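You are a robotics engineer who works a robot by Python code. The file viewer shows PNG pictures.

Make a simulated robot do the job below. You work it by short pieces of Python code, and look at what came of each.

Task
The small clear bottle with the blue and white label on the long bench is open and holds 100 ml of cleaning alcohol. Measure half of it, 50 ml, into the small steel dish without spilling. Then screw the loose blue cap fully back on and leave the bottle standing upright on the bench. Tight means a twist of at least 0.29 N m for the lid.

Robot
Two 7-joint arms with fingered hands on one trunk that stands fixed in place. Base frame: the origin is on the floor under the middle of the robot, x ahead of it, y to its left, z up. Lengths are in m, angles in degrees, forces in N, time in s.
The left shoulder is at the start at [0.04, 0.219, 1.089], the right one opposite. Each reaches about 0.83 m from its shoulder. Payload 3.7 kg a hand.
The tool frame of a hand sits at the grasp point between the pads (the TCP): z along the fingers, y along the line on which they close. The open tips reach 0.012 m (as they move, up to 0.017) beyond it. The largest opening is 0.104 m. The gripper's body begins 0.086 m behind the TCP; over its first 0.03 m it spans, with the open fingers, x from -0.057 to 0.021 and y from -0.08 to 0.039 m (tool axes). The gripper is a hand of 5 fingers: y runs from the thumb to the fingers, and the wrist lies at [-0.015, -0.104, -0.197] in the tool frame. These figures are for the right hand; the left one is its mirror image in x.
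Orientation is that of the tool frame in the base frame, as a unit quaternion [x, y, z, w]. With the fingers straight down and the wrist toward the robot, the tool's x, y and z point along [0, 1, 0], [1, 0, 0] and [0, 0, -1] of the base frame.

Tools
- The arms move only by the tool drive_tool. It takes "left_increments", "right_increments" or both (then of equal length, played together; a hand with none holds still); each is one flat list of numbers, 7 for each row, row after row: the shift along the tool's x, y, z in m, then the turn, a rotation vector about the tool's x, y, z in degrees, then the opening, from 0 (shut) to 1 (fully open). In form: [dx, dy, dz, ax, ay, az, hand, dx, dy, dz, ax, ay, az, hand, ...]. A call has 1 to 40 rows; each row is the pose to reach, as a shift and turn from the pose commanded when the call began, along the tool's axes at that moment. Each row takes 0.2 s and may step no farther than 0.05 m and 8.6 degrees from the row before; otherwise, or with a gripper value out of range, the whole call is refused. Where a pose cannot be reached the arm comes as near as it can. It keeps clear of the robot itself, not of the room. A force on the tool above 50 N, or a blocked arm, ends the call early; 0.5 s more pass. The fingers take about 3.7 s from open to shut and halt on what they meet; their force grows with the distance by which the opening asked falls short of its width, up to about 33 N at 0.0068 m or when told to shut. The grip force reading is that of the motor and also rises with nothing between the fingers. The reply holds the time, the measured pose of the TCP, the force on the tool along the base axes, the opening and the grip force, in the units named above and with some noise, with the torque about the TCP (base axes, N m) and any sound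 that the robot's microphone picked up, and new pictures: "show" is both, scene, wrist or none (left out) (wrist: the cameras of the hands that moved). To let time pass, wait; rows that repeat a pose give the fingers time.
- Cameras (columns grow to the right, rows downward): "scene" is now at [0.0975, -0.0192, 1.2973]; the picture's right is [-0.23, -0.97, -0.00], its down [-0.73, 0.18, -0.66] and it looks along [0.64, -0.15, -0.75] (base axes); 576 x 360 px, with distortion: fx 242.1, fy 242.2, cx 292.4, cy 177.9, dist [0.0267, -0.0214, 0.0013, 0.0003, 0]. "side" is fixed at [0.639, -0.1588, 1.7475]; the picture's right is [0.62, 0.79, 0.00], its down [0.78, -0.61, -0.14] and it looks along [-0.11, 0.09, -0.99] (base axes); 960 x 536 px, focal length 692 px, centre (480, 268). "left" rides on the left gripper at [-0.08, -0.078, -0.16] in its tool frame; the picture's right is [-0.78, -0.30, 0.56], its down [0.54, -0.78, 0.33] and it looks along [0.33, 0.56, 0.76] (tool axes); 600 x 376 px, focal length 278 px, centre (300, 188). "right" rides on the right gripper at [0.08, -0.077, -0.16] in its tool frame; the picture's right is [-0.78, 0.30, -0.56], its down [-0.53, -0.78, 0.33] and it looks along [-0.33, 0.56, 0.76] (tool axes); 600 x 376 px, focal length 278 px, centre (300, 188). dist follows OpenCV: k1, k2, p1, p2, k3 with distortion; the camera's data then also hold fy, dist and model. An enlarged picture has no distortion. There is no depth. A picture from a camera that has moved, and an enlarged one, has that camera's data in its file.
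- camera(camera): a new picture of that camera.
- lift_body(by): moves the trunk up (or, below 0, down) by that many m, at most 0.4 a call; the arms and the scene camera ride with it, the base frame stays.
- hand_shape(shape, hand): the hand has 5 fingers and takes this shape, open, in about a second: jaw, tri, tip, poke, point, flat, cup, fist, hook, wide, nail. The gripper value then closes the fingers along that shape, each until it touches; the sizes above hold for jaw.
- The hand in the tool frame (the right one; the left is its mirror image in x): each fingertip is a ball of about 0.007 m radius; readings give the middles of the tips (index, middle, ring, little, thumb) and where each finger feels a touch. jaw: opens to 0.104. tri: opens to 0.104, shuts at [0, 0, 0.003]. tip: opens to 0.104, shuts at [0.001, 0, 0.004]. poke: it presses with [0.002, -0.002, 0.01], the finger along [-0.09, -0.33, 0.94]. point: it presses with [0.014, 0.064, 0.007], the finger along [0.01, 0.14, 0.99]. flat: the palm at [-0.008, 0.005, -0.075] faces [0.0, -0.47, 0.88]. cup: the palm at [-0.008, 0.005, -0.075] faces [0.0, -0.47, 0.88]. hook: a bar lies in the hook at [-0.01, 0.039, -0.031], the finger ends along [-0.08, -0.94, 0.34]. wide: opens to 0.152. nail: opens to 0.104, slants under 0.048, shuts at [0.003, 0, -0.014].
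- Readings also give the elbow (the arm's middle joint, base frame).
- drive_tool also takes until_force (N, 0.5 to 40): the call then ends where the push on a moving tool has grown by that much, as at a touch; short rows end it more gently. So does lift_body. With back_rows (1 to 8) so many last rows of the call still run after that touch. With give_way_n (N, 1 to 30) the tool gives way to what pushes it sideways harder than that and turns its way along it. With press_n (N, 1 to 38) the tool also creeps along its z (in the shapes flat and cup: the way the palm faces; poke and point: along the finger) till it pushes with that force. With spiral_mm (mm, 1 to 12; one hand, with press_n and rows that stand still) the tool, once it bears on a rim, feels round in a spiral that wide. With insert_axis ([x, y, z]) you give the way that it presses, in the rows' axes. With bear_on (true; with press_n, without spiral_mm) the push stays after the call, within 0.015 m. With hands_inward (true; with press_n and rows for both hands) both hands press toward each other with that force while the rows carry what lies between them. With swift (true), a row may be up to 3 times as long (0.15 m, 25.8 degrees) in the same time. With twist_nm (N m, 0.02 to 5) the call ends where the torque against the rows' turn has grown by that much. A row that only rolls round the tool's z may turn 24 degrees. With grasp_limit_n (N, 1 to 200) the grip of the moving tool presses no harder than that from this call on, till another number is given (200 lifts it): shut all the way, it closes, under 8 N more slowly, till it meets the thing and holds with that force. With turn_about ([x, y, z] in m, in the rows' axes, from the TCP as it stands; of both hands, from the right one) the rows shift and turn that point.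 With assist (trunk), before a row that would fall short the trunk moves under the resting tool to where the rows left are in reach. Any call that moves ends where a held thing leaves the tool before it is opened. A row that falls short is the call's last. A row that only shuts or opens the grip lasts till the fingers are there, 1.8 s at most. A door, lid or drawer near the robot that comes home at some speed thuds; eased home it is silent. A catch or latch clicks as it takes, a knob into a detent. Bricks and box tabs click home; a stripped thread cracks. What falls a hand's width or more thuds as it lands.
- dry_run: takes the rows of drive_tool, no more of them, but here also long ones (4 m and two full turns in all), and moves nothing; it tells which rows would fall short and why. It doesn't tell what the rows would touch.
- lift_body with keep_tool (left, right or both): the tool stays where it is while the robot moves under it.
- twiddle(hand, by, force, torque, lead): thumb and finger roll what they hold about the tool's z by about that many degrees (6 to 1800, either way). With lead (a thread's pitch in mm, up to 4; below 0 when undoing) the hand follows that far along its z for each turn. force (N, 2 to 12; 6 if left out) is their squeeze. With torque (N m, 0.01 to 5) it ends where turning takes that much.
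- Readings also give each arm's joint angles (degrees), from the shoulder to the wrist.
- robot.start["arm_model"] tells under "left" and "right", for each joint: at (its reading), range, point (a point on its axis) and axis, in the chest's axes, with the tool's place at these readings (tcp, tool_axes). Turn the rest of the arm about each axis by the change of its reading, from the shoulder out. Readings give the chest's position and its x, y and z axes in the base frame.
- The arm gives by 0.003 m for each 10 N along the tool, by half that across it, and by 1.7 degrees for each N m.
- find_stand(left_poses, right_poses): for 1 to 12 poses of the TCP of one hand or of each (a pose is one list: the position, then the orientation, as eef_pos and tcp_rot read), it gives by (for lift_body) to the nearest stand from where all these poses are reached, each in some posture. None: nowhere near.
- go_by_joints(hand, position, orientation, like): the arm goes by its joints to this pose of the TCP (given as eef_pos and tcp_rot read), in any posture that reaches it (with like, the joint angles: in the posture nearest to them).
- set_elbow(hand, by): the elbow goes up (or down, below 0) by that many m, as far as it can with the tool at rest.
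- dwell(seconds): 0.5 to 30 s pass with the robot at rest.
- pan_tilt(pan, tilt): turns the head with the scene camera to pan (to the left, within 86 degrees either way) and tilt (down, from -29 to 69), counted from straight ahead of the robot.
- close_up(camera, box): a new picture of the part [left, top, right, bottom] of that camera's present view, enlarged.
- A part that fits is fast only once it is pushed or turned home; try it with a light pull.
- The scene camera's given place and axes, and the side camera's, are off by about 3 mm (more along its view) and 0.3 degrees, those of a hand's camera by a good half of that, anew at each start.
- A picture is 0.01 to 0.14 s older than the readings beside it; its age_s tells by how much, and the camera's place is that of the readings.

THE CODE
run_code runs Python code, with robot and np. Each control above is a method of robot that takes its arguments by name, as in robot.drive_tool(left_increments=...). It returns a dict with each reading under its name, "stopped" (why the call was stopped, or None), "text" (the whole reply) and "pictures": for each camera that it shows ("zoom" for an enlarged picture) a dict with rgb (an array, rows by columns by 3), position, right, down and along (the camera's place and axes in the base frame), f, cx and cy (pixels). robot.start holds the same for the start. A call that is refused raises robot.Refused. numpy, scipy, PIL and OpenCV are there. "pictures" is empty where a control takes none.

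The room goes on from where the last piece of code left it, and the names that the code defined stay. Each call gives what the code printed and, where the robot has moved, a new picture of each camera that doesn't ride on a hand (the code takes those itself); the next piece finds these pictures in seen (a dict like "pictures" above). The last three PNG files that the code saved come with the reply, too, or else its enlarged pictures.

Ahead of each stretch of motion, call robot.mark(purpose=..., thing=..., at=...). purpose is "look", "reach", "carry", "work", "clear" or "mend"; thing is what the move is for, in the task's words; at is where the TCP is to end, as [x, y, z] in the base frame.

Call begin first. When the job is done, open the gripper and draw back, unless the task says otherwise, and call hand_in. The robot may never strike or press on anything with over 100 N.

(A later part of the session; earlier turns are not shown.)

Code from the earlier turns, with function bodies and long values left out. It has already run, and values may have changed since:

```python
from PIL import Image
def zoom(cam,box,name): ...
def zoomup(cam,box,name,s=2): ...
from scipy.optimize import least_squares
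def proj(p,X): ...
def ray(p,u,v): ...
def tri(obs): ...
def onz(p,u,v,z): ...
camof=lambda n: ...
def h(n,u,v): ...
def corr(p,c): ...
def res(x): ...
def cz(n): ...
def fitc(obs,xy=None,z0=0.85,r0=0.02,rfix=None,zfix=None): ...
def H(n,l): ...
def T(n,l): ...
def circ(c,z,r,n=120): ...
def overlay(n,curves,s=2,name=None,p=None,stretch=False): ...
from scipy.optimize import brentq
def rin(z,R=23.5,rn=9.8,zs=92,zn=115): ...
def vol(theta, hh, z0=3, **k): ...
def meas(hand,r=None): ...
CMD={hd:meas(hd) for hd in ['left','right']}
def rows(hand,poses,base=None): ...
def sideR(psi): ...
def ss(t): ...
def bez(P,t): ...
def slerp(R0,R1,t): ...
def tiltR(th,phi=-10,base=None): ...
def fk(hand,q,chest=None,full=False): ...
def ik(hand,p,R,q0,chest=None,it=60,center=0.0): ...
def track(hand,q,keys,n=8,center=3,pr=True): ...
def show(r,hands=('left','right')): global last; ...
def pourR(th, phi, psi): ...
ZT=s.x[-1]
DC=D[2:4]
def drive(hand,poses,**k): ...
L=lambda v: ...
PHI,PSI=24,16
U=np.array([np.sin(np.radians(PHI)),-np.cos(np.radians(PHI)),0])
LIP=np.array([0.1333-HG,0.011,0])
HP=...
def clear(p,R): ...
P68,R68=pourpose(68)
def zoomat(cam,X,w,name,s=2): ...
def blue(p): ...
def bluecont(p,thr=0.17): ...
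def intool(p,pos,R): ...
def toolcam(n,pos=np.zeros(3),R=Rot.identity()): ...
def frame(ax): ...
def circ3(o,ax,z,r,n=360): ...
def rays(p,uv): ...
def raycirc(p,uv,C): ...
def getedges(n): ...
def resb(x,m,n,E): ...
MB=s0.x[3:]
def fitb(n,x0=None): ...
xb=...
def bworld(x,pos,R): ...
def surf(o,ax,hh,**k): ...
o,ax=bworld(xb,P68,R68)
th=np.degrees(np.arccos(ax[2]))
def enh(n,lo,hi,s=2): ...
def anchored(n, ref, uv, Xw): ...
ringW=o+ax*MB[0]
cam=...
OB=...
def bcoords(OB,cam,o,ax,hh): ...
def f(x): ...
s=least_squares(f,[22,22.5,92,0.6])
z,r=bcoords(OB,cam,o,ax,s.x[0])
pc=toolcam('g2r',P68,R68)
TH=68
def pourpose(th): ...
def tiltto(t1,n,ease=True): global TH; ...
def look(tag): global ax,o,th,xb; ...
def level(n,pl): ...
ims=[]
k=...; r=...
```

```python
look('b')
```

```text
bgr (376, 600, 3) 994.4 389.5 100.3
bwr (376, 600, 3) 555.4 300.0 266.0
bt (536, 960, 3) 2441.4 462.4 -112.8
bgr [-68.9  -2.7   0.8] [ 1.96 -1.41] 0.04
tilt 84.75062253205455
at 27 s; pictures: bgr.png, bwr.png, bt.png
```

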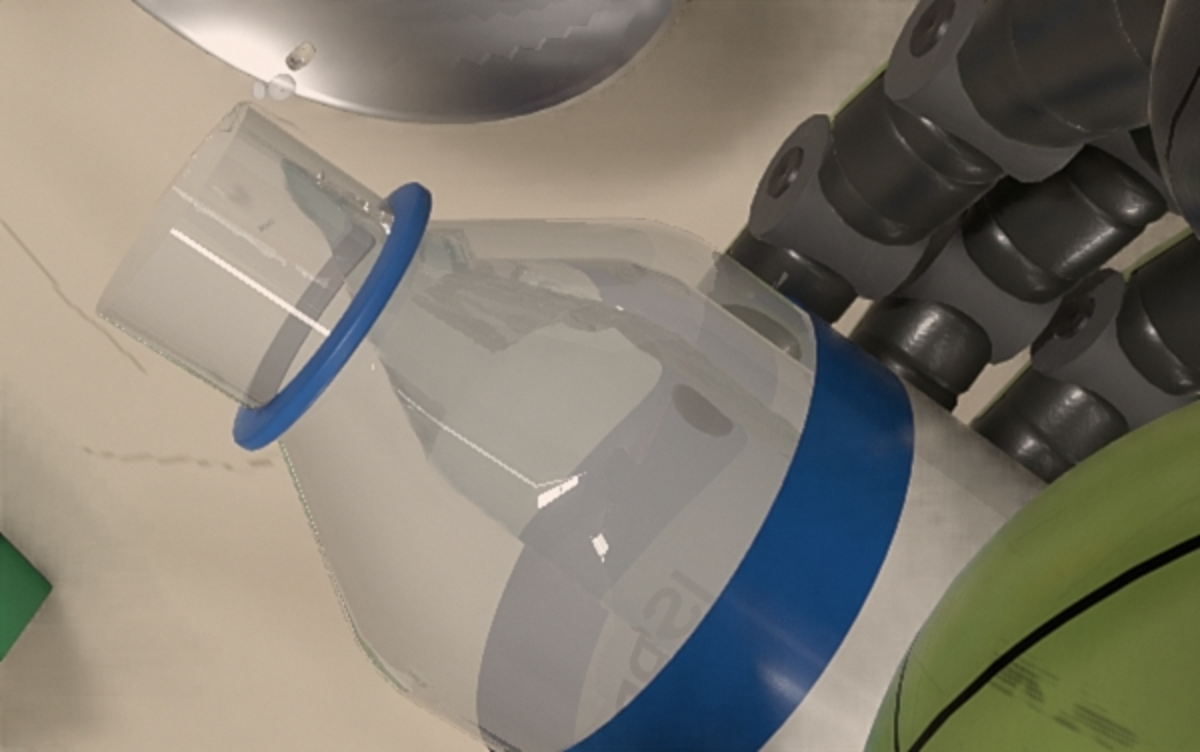

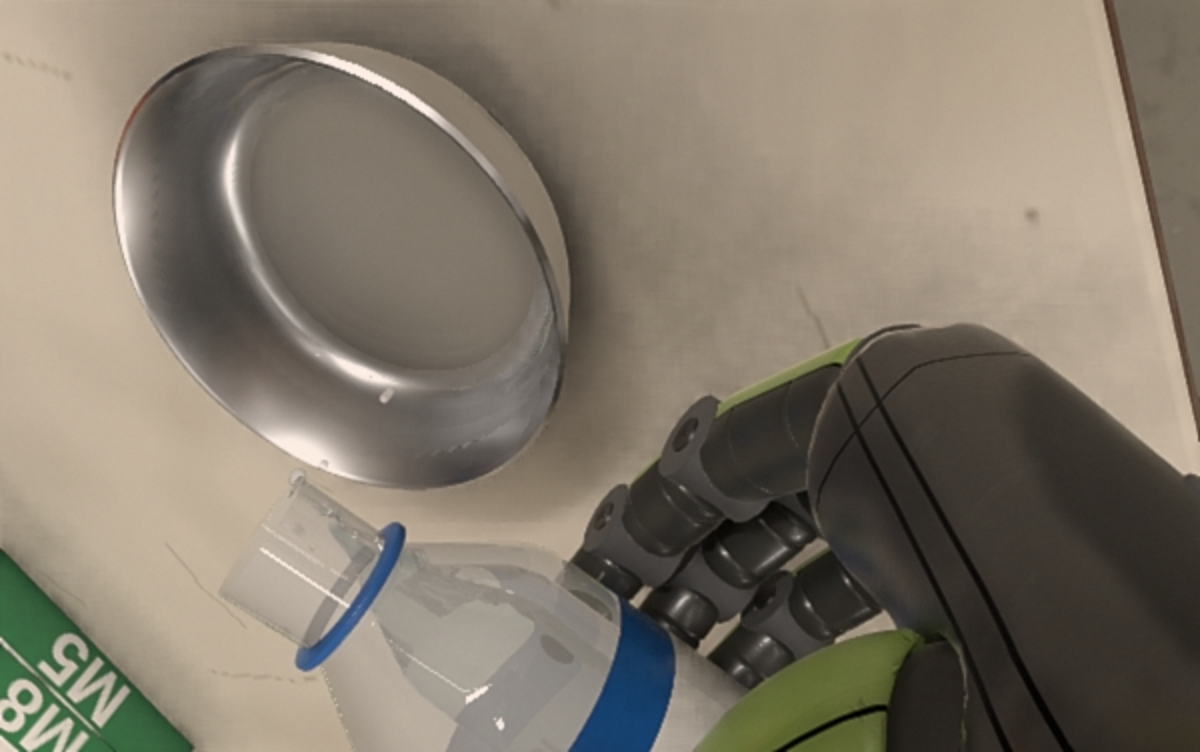

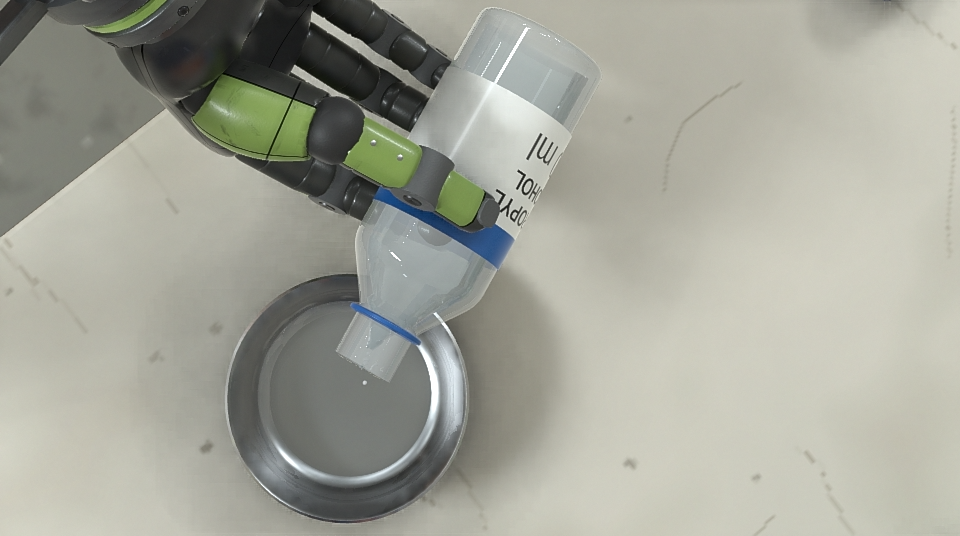

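```python
level('bgr',[(370,340),(400,400),(428,455),(470,495),(520,540),(605,598),(668,643)])
zoomup('side',[368,368,528,458],'d1t');enh('d1t',60,200)
zoomat('right',np.r_[DC,ZT+0.02],190,'d1r');enh('d1r',50,190)
zoomat('left',o+ax*0.025,100,'e1l');enh('e1l',90,200)
```

```text
hh 3.39 over lip 0.76 vol 79.6 [-0.3  0.1  0.8 -0.   0.8 -0.4 -1. ]
d1t (536, 960, 3) 4123.2 670.6 -595.6
d1r (376, 600, 3) 876.9 495.8 401.2
e1l (376, 600, 3) 1657.3 -774.3 734.1
at 30 s; pictures: d1t.png, d1r.png, e1l.png
```

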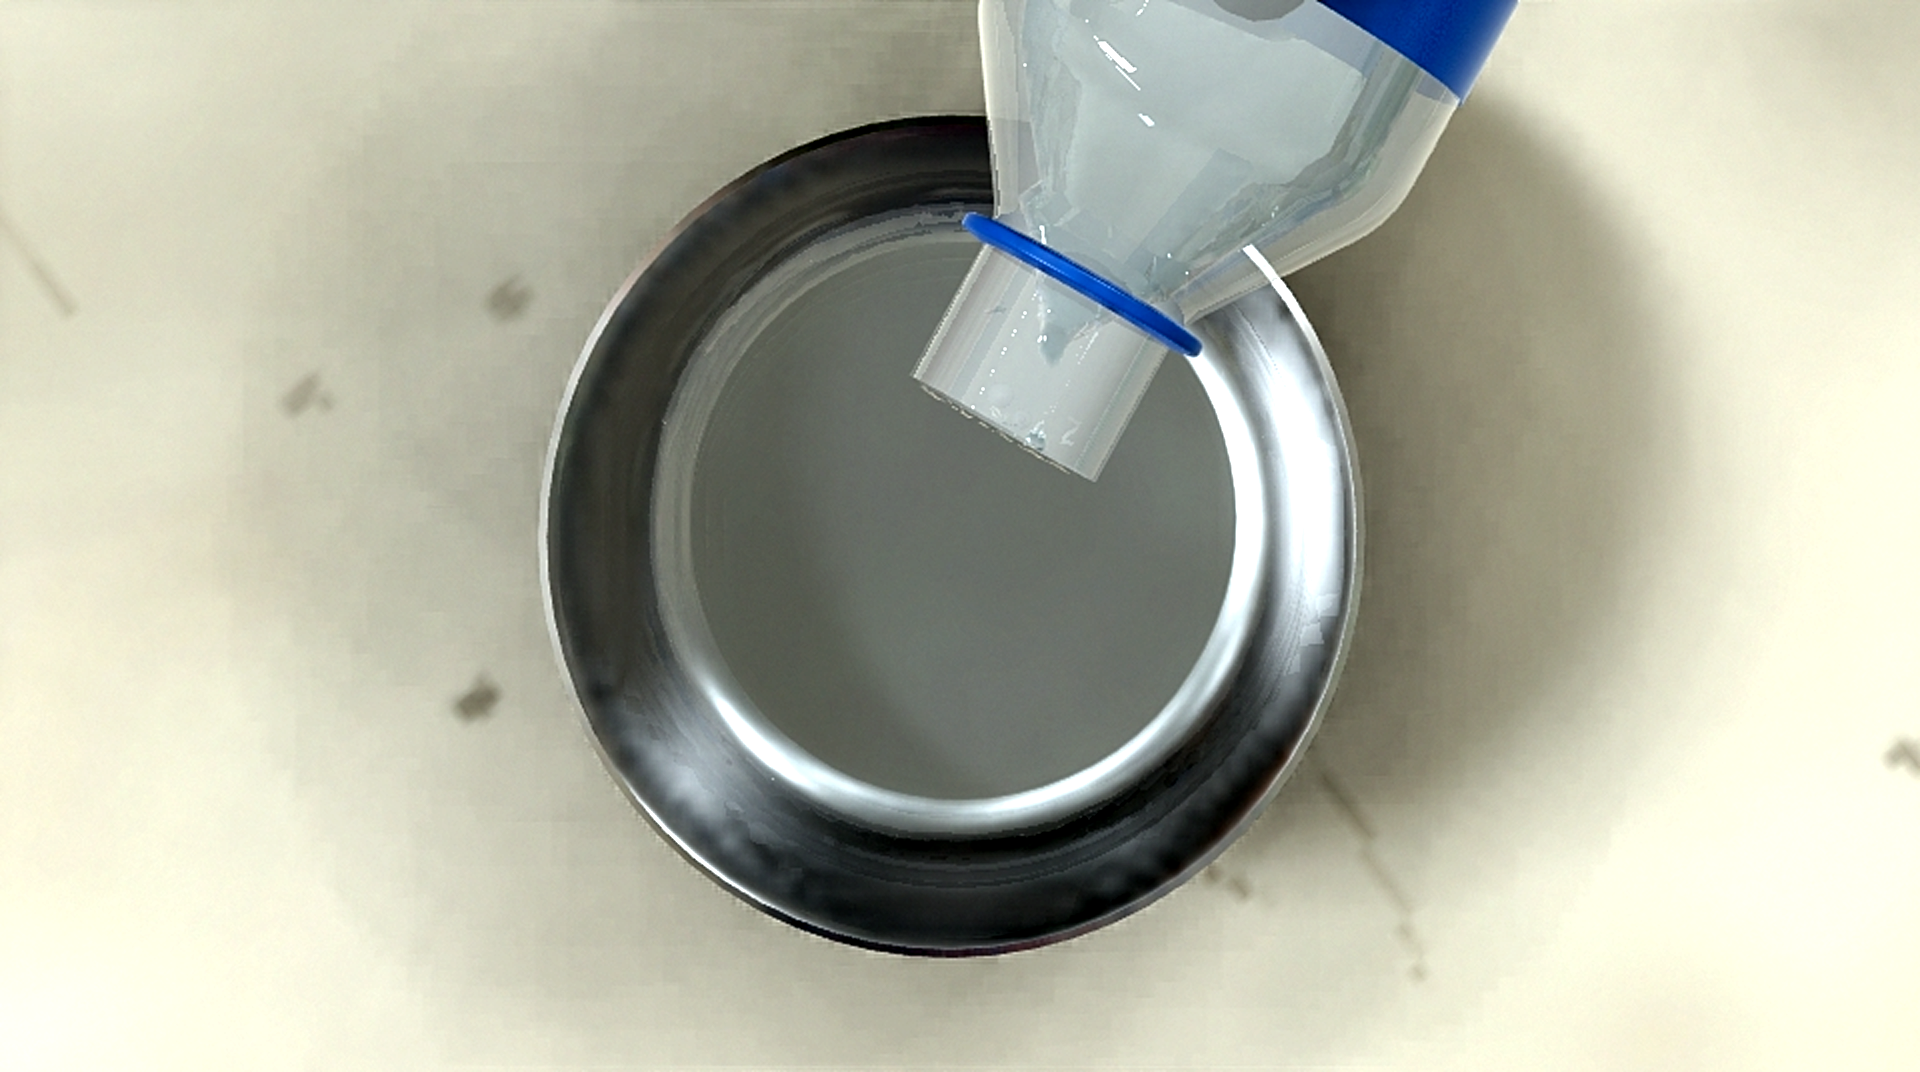

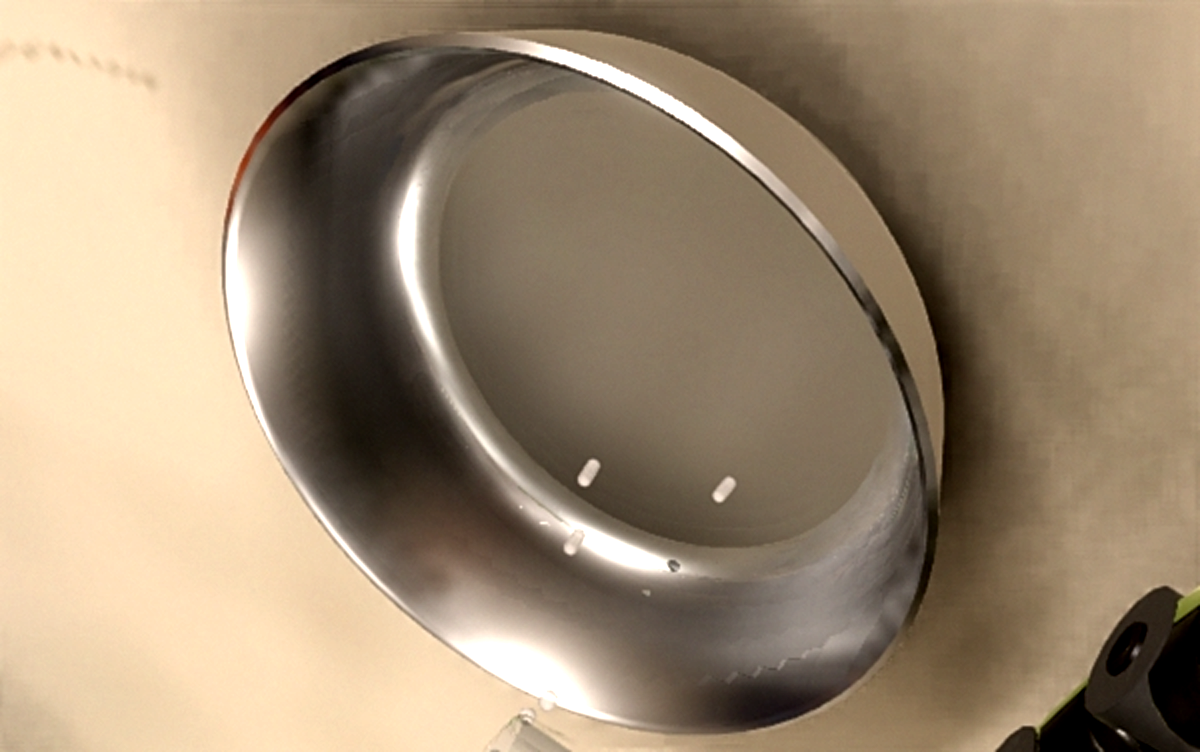

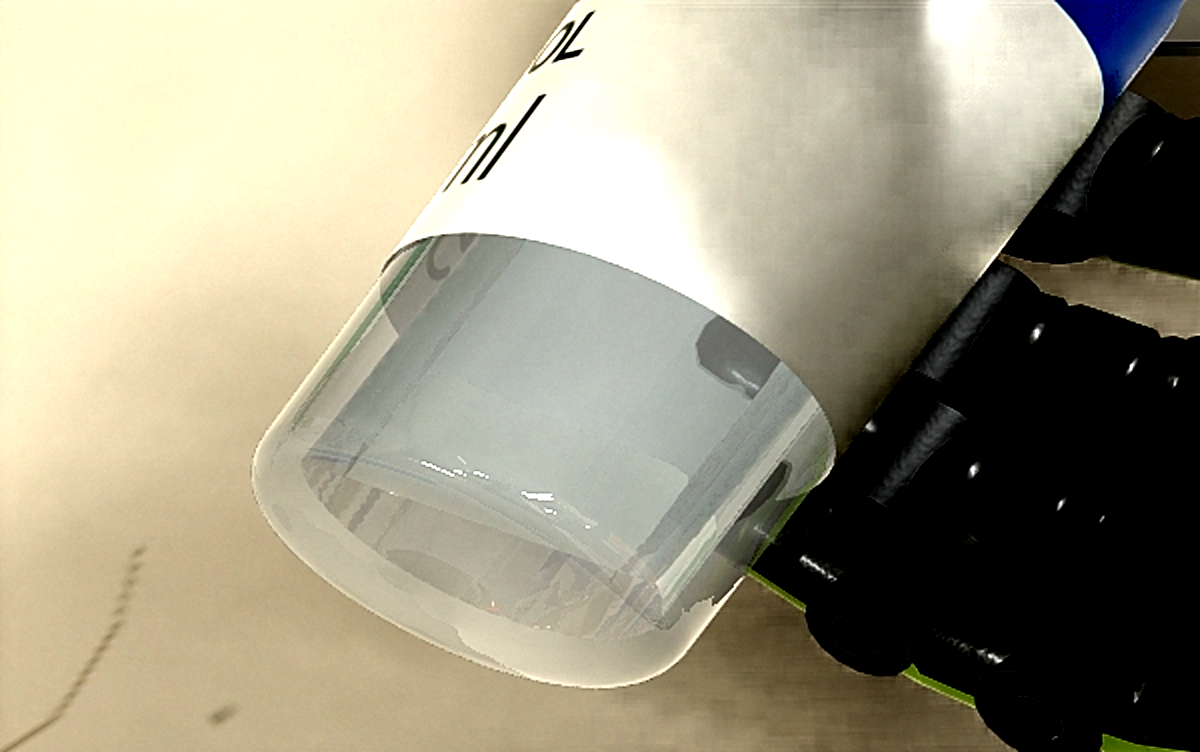

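```python
def dishcam(n,rim):
    q=toolcam(n,*CMD['right'])
    def f(x):
        p=dict(q);p['position']=q['position']+x
        return np.r_[[(np.linalg.norm(onz(p,u/2,v/2,ZT+0.0317)[:2]-DC)-0.0449)*1000 for u,v in rim],x*50]
    s=least_squares(f,np.zeros(3),x_scale=1e-3);q['position']=q['position']+s.x;print('shift',(s.x*1000).round(1),s.fun.round(2));return q
def zfor(q,pl,r):
    return np.array([brentq(lambda z:np.linalg.norm(onz(q,u/2,v/2,ZT+z/1000)[:2]-DC)*1000-r,-10,22) for u,v in pl]).round(1)
def fitzr(q,pl):
    s=least_squares(lambda x:[np.linalg.norm(onz(q,u/2,v/2,ZT+x[0]/1000)[:2]-DC)*1000-x[1] for u,v in pl],[10,35]);return s.x.round(1),s.fun.round(1)
q1=dishcam('d1r',[(222,270),(260,125),(380,42),(245,395),(340,550),(480,669),(690,733),(840,696),(920,605),(938,510),(860,275),(720,128)])
print('floor',fitzr(q1,[(439,260),(460,160),(520,108),(490,405),(600,510),(730,547),(820,525),(870,470)]),zfor(q1,[(439,260),(490,405),(600,510)],30.4))
print('liq',fitzr(q1,[(382,250),(400,160),(450,100),(520,508),(647,592),(850,550),(905,485)]),zfor(q1,[(382,250),(520,508),(647,592)],35.3))
# outer profile of the dish from its silhouette in the first scene picture
for n,pl in [('ds',[(402,345),(410,380),(422,412),(440,440),(465,463),(500,483),(545,494),(595,498),(650,491),(700,467),(730,438),(750,402),(765,372)])]:
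    for zz in range(2,33,3):
        print(zz,round(min(np.linalg.norm(onz(cz(n),u/2,v/2,ZT+zz/1000)[:2]-DC)*1000 for u,v in pl),1),end='; ')
overlay('d1r',[circ(DC,ZT+0.0112,0.0353,60),circ(DC,ZT+0.006,0.0304,60)],p=q1,stretch=(50,190))
```

```text
shift [ 0.9 -0.5  0.8] [-0.35 -0.2  -0.11  0.2   0.25  0.4  -0.41 -0.37  0.13  0.11  0.14  0.19
  0.05 -0.03  0.04]
floor (array([ 8.4, 30.7]), array([-0.4, -0. , -0.2, -0.2,  0.3,  0.1,  0.3,  0.1])) [8.1 8.4 8.9]
liq (array([13.4, 35.4]), array([-0.3, -0.2, -0.2, -0.9,  1.5, -0.6,  0.6])) [13.1 12.7 15.2]
2 30.0; 5 33.4; 8 36.8; 11 38.6; 14 40.0; 17 40.5; 20 41.2; 23 42.1; 26 42.6; 29 43.4; 32 44.3;
at 30 s; pictures: d1r_o.png
```

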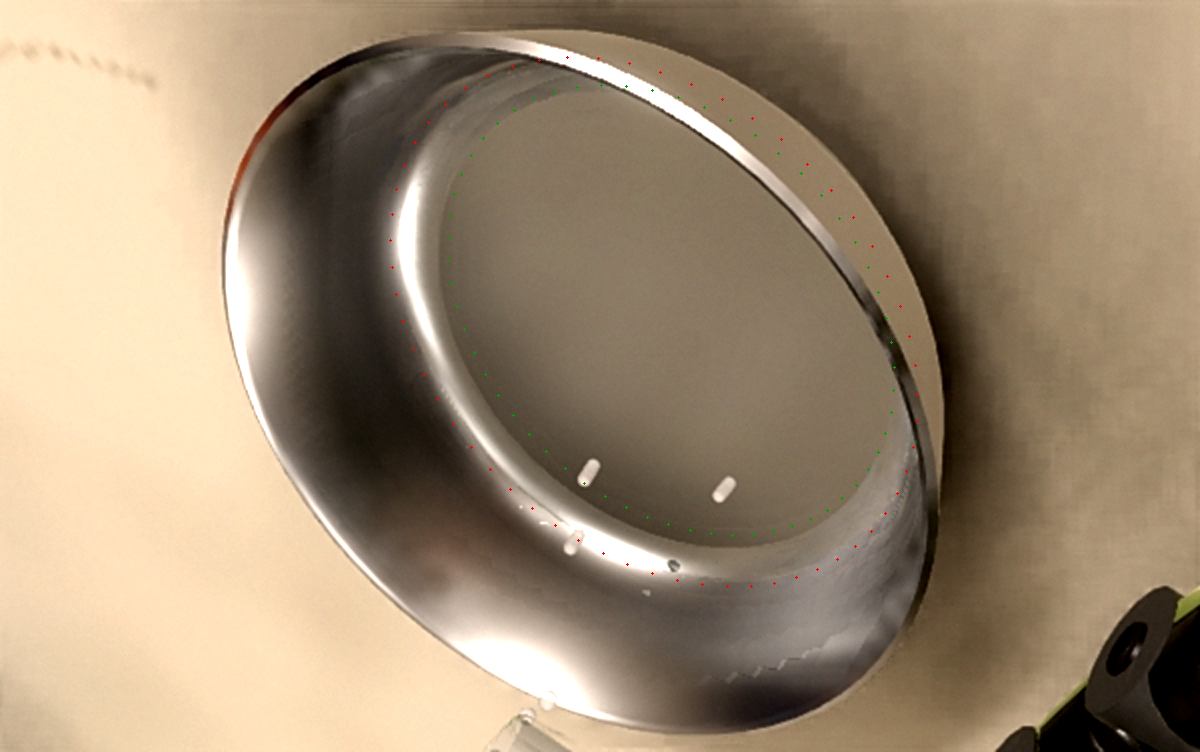

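```python
r=tiltto(86.5,8)
r=robot.dwell(seconds=4);print(r['time'],r.get('right_mean force'))
look('c')
zoomup('side',[368,368,528,458],'d2t');enh('d2t',60,200)
zoomat('right',np.r_[DC,ZT+0.02],190,'d2r');enh('d2r',50,190)
enh('cgr',80,190)
```

```text
t 31.6 stopped None
right [0.6289, -0.1604, 0.872] [0.643, -0.394, 0.377, -0.538] F [0.5, 0.1, -1.7] T [-0.01, 0.01, 0.01] w 0.0407 gf 16.0 q [83.4, 46.8, -96.8, 100.7, 48.7, -45.2, -133.3]
  right_touch [[0.0062, 0.0227, 0.0032], [-0.0108, 0.0218, 0.0045], [-0.0271, 0.0212, -0.0004], [-0.0426, 0.0193, -0.0108], [0.0022, -0.0254, 0.0031]]
  right joints allow a turn about the tool's z of [230.0, -140.0]
35.6 [0.1, -0.01, -0.75]
cgr (376, 600, 3) 994.4 389.5 100.3
cwr (376, 600, 3) 555.4 300.0 266.0
ct (536, 960, 3) 2441.4 462.4 -112.8
cgr [-68.9  -2.7   0.6] [ 2.01 -1.27] 0.039
tilt 88.31383180404686
d2t (536, 960, 3) 4123.2 670.6 -595.6
d2r (376, 600, 3) 876.9 524.2 391.7
at 41 s; pictures: scene, side, d2t.png, d2r.png, cgr.png
```

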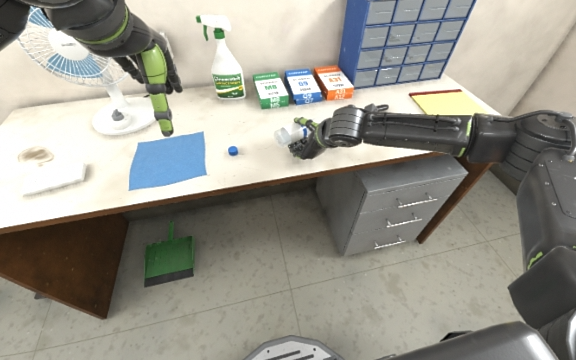

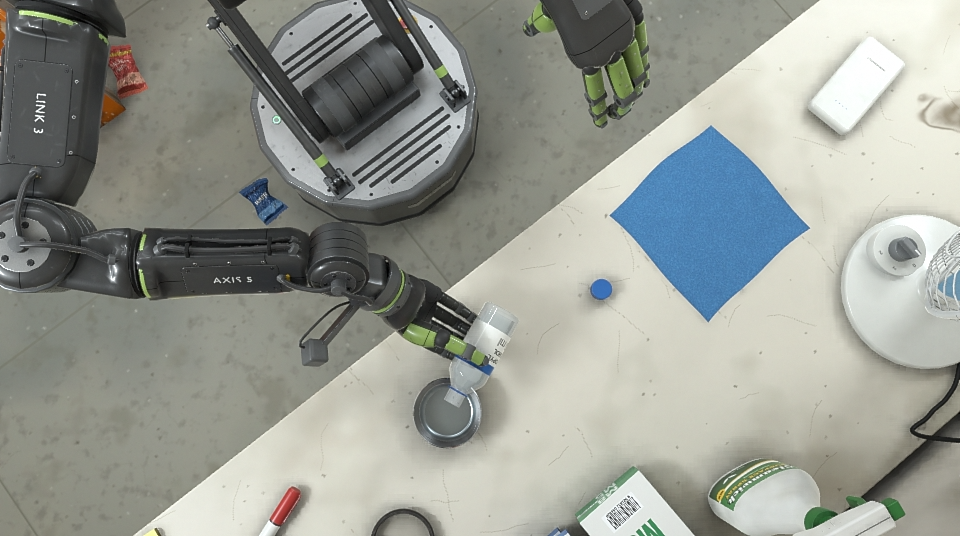

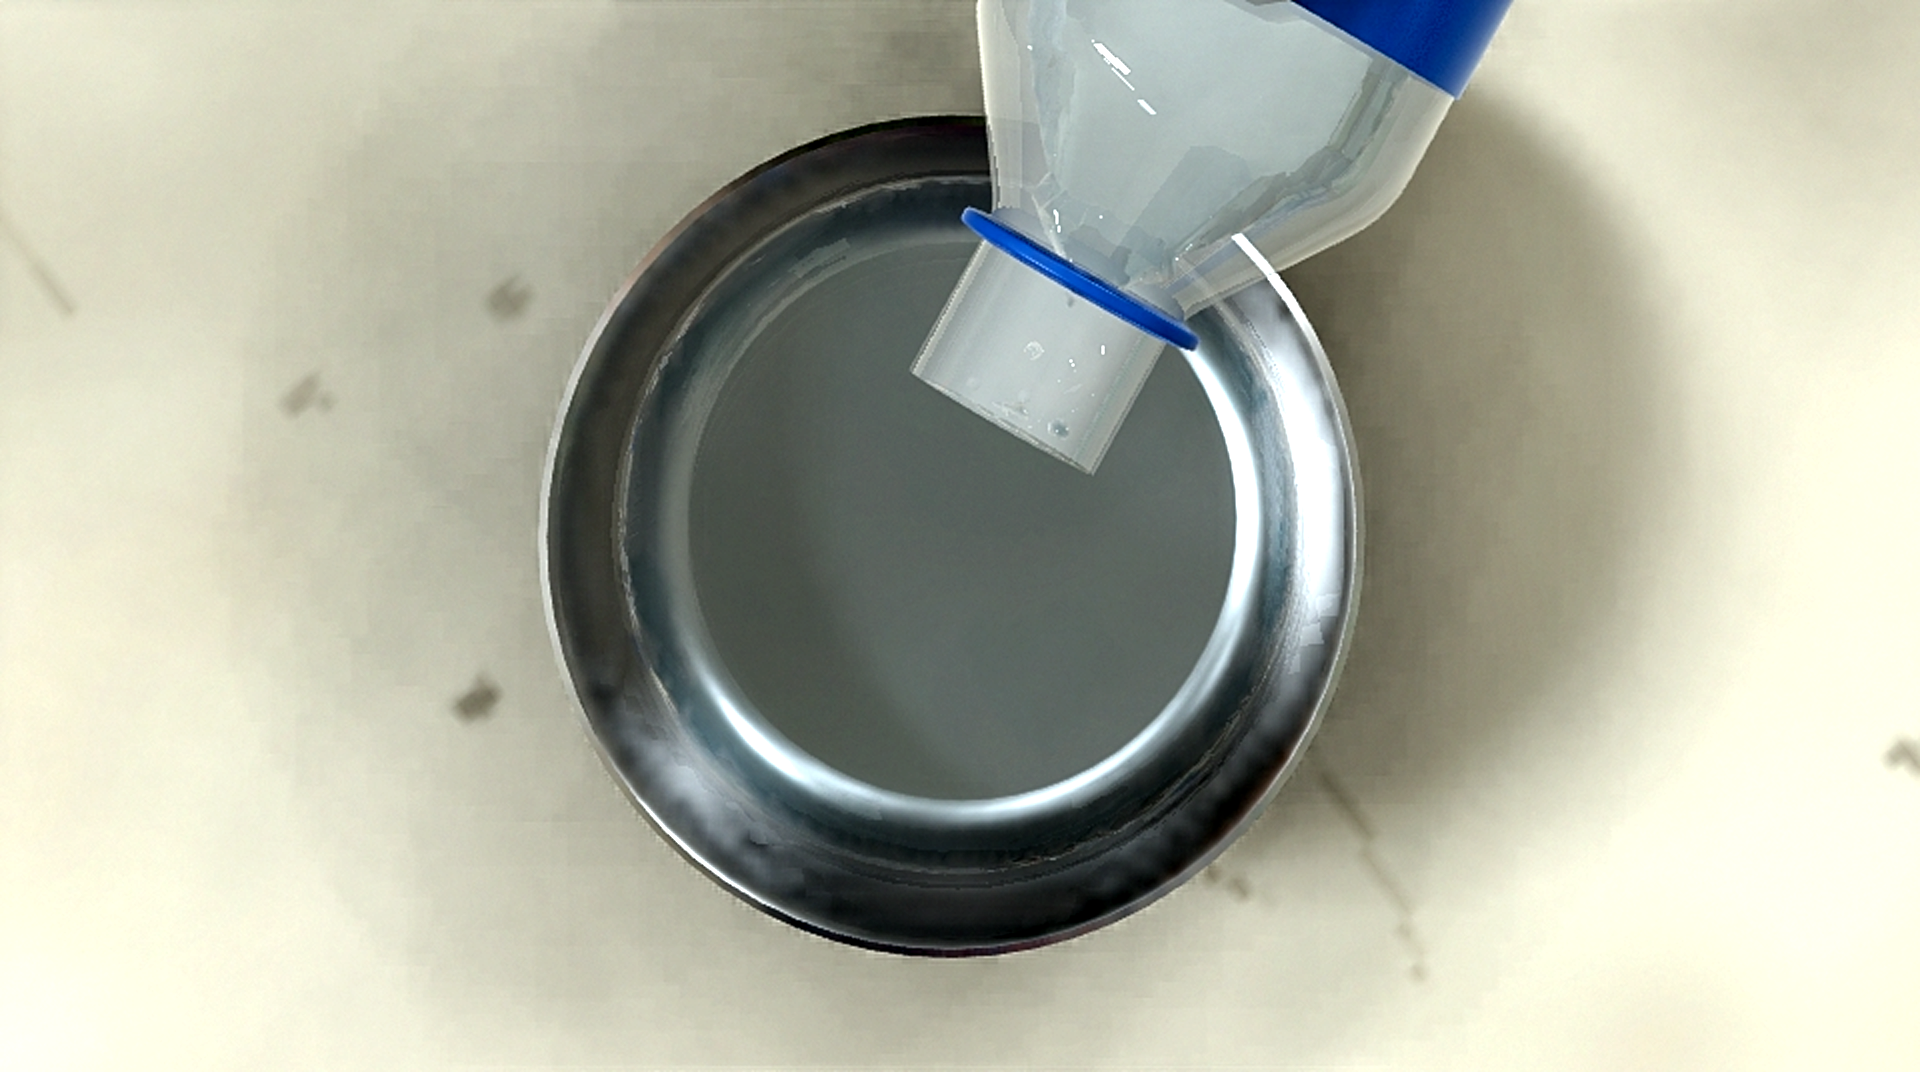

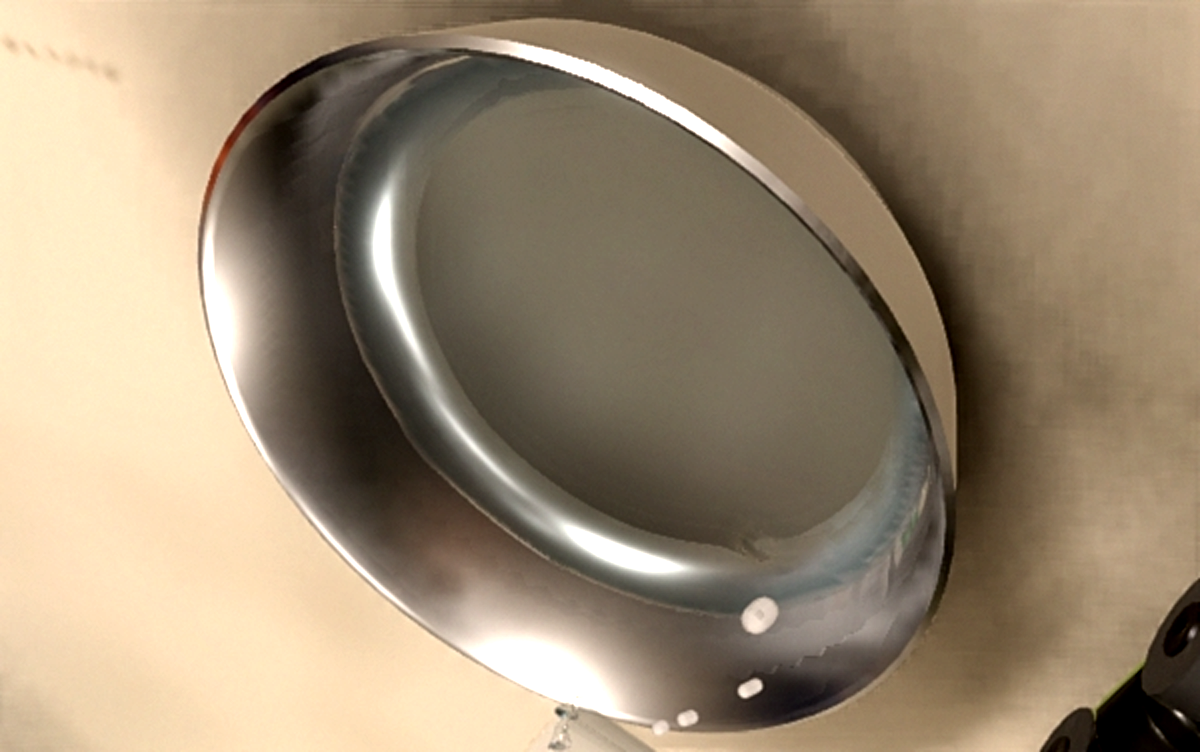

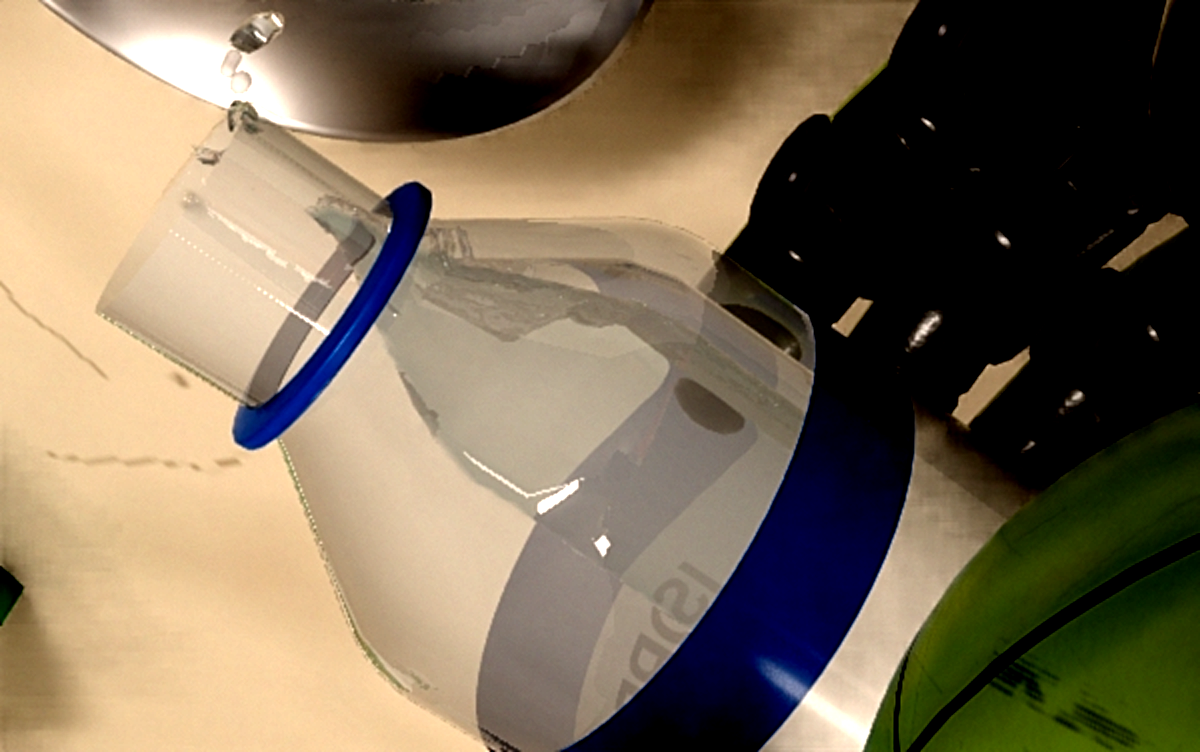

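```python
level('cgr',[(378,325),(398,372),(420,415),(440,440),(480,483),(533,518),(617,578),(688,622)])
q2=dishcam('d2r',[(198,255),(235,125),(360,42),(228,395),(320,530),(480,664),(720,731),(850,694),(930,620),(954,520),(860,268),(720,132)])
print('liq',fitzr(q2,[(335,230),(352,140),(410,78),(350,325),(400,425),(470,500),(560,560),(640,597),(720,614),(830,590),(890,545),(922,480)]))
print('top',[round(np.linalg.norm(onz(cz('d2t'),u/2,v/2,ZT+0.018)[:2]-DC)*1000,1) for u,v in [(622,520),(920,180),(1297,520),(950,873),(720,285),(710,760),(1200,765)]])
sv=CMD['right'];CMD['right']=(P68,R68)
q0=dishcam('d0r',[(292,300),(330,140),(420,58),(510,34),(320,450),(400,590),(520,682),(650,715),(780,668),(850,565),(869,470),(840,305),(740,140)]);CMD['right']=sv
print('dry floor',fitzr(q0,[(484,300),(500,205),(550,145),(510,425),(590,520),(700,557),(780,535),(830,490)]))
```

```text
hh -4.02 over lip 1.58 vol 60.5 [-1.1 -0.3  0.5  0.1  0.4  0.2  0.4 -0.3]
shift [-0.3 -0.3  1.8] [-0.03  0.01  0.    0.29 -0.43  0.23  0.09 -0.45  0.31  0.13 -0.15 -0.02
 -0.02 -0.02  0.09]
liq (array([16.2, 37.6]), array([-0.1,  0.4,  0.1,  0.1,  0.4, -0. , -0.7, -0. ,  0.5, -0.2, -0.1,
       -0.3]))
top [np.float64(36.8), np.float64(37.8), np.float64(37.8), np.float64(37.5), np.float64(37.0), np.float64(36.9), np.float64(37.5)]
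shift [ 1.2 -0.6  1.8] [-0.29 -0.14 -0.36  0.07  0.1   0.74 -0.15 -0.24 -0.25 -0.14  0.1   0.04
  0.48  0.06 -0.03  0.09]
dry floor (array([ 6.8, 31. ]), array([-0.7,  0. ,  0. ,  0.4,  0.4, -0.2, -0.3,  0.3]))
at 41 s; pictures: none, as the robot has not moved
```

```python
zoomup('right',[205,160,345,265],'c2gr');enh('c2gr',80,190)
zoomat('right',np.r_[DC,ZT+0.02],190,'d3r');enh('d3r',50,190)
zoomat('left',o+ax*0.025,100,'e2l');enh('e2l',90,200)
```

```text
c2gr (376, 600, 3) 994.4 389.5 100.3
d3r (376, 600, 3) 876.9 524.2 391.7
e2l (376, 600, 3) 1666.1 -780.0 734.0
at 43 s; pictures: c2gr.png, d3r.png, e2l.png
```

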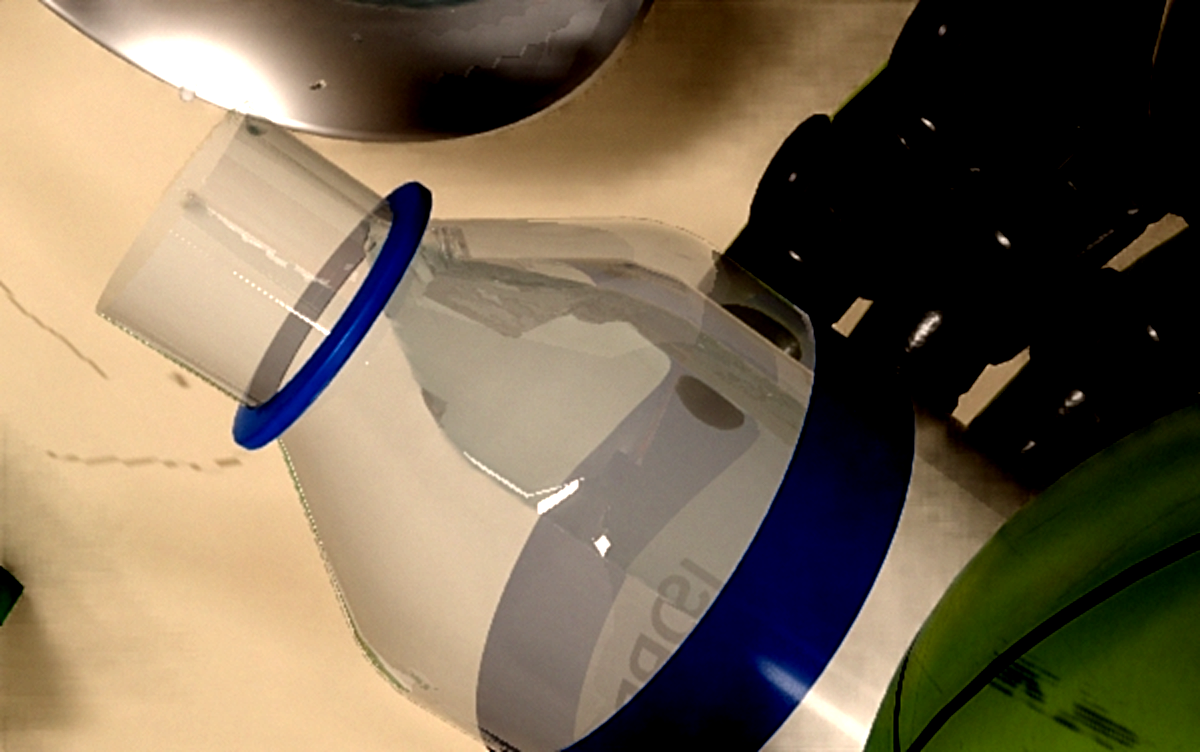

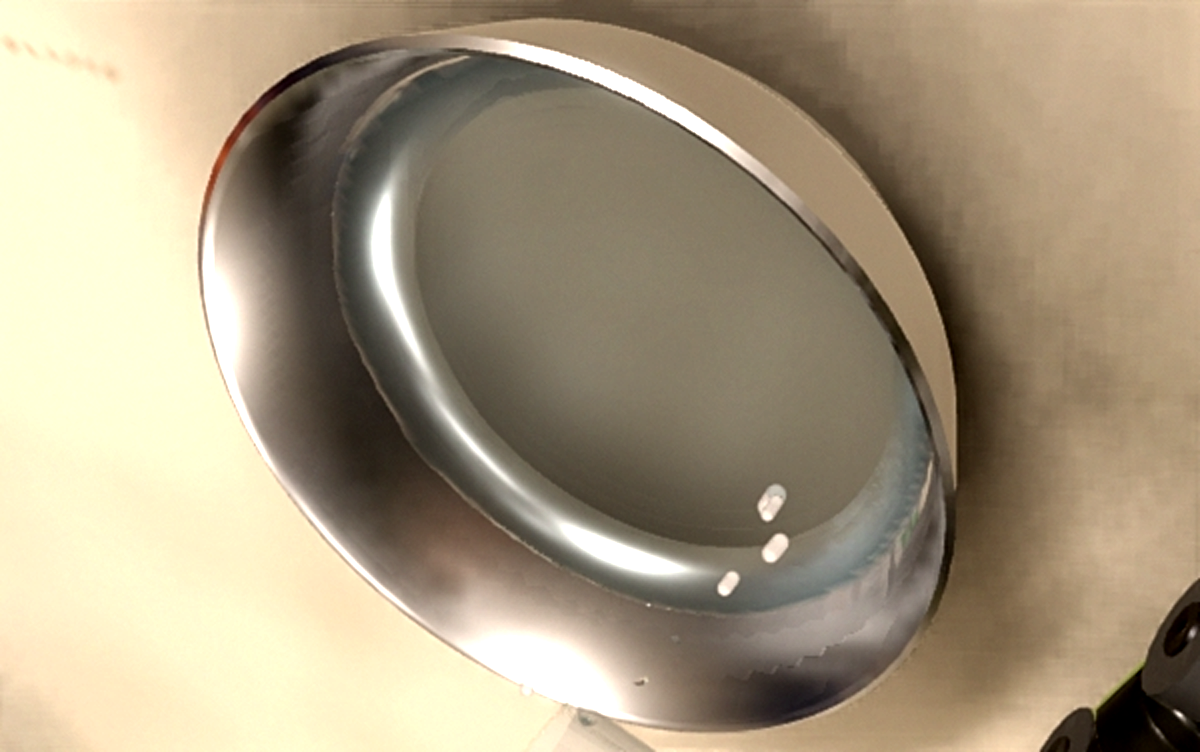

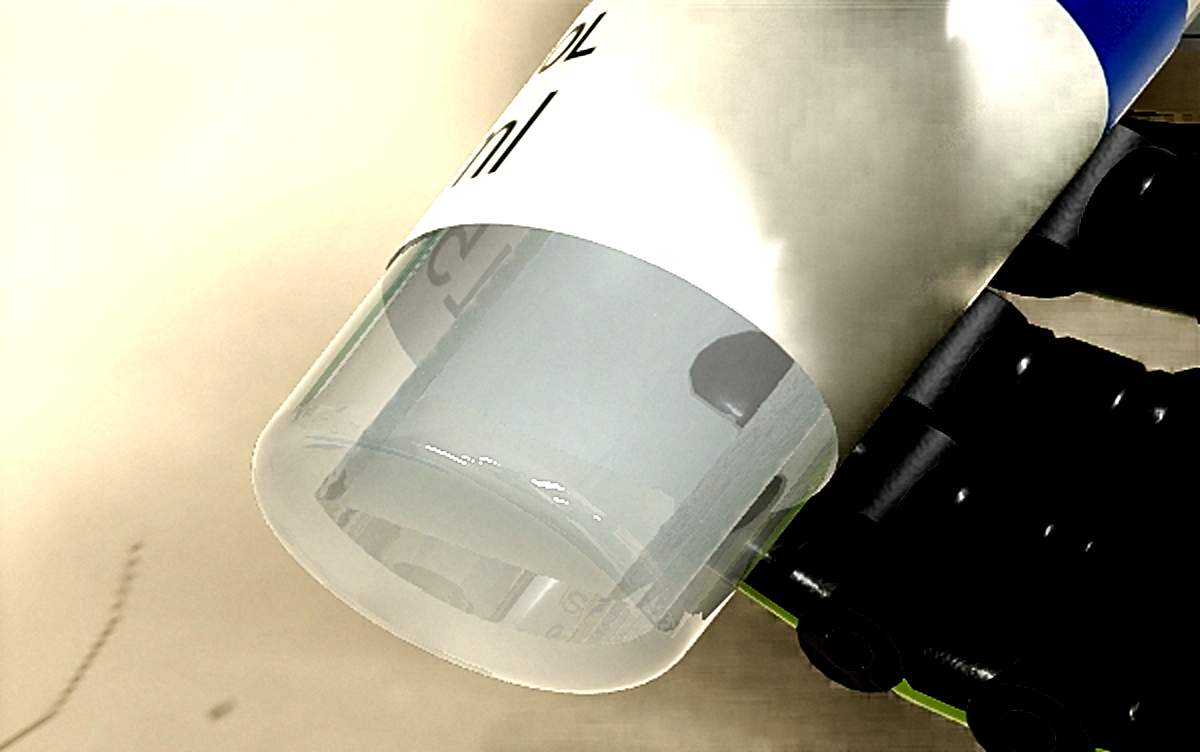

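```python
level('c2gr',[(386,315),(403,355),(422,395),(440,430),(480,473),(538,512),(620,568),(695,615)])
def baselevel(n,lab,far,tcmd,x):
    o,ax=bworld(x,*pourpose(tcmd));q=cz(n);C=circ3(o,ax,0.0271,0.0254,1500);uv=np.array(lab)/2
    def mk(y):
        p=dict(q);p['position']=q['position']+q['right']*y[0]+q['down']*y[1];return p
    s=least_squares(lambda y:raycirc(mk(y),uv,C)*1000,[0.0002,0.0002],x_scale=1e-3,diff_step=0.05);cam={n:mk(s.x)}
    th=np.degrees(np.arccos(ax[2]))
    t=least_squares(lambda y:bcoords(H(n,far),cam,o,ax,y[0])[1]-20.93,[132.5*ax[2]-9])
    print(n,(s.x*1000).round(1),s.fun.round(1),'hh',t.x.round(2),t.fun.round(1),'vol',vol(th,t.x[0]).round(1))
baselevel('e2l',[(388,265),(420,236),(480,224),(560,232),(650,262),(740,313),(800,368),(830,420),(836,460)],[(525,230),(470,297),(415,367),(365,430),(317,495)],86.5,xb)
baselevel('e1l',[(382,270),(410,243),(465,233),(540,243),(640,277),(730,325),(800,385),(833,440)],[(478,236),(420,310),(360,388),(303,460)],83,xb)
```

```text
hh -4.94 over lip 0.66 vol 55.9 [-1.  -0.6  0.   0.6  0.6  0.4  0.3 -0.5]
e2l [0.9 0.1] [0.  0.1 0.1 0.1 0.1 0.1 0.  0.2 0.1] hh [-4.7] [ 0.2  0.3  0.1 -0.1 -0.5] vol 57.1
e1l [1.2 0.6] [0.1 0.1 0.1 0.  0.1 0.  0.1 0.1] hh [3.13] [ 0.2  0.  -0.1 -0.1] vol 78.6
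at 43 s; pictures: none, as the robot has not moved
```

```python
r=tiltto(87.75,4)
r=robot.dwell(seconds=4);print(r['time'],r.get('right_mean force'))
zoomat('left',o+ax*0.025,100,'e3l');enh('e3l',90,200)
zoomup('right',[205,160,345,265],'c3gr');enh('c3gr',80,190)
zoomat('right',np.r_[DC,ZT+0.02],190,'d4r');enh('d4r',50,190)
```

```text
t 43.8 stopped None
right [0.6297, -0.1602, 0.8729] [0.639, -0.4, 0.371, -0.543] F [-0.2, 0.2, -0.2] T [-0.02, -0.03, -0.01] w 0.0407 gf 15.8 q [83.2, 46.8, -96.6, 100.3, 49.7, -44.2, -133.5]
  right_touch [[0.0052, 0.023, 0.0024], [-0.0116, 0.0225, 0.0046], [-0.0289, 0.0221, -0.0006], [-0.0426, 0.02, -0.0099], [0.0009, -0.0243, 0.0023]]
  right joints allow a turn about the tool's z of [220.0, -140.0]
47.8 [-0.05, 0.15, -0.74]
e3l (376, 600, 3) 1666.1 -780.0 734.0
c3gr (376, 600, 3) 994.4 389.5 100.3
d4r (376, 600, 3) 876.9 527.4 394.8
at 50 s; pictures: scene, side, e3l.png, c3gr.png, d4r.png
```

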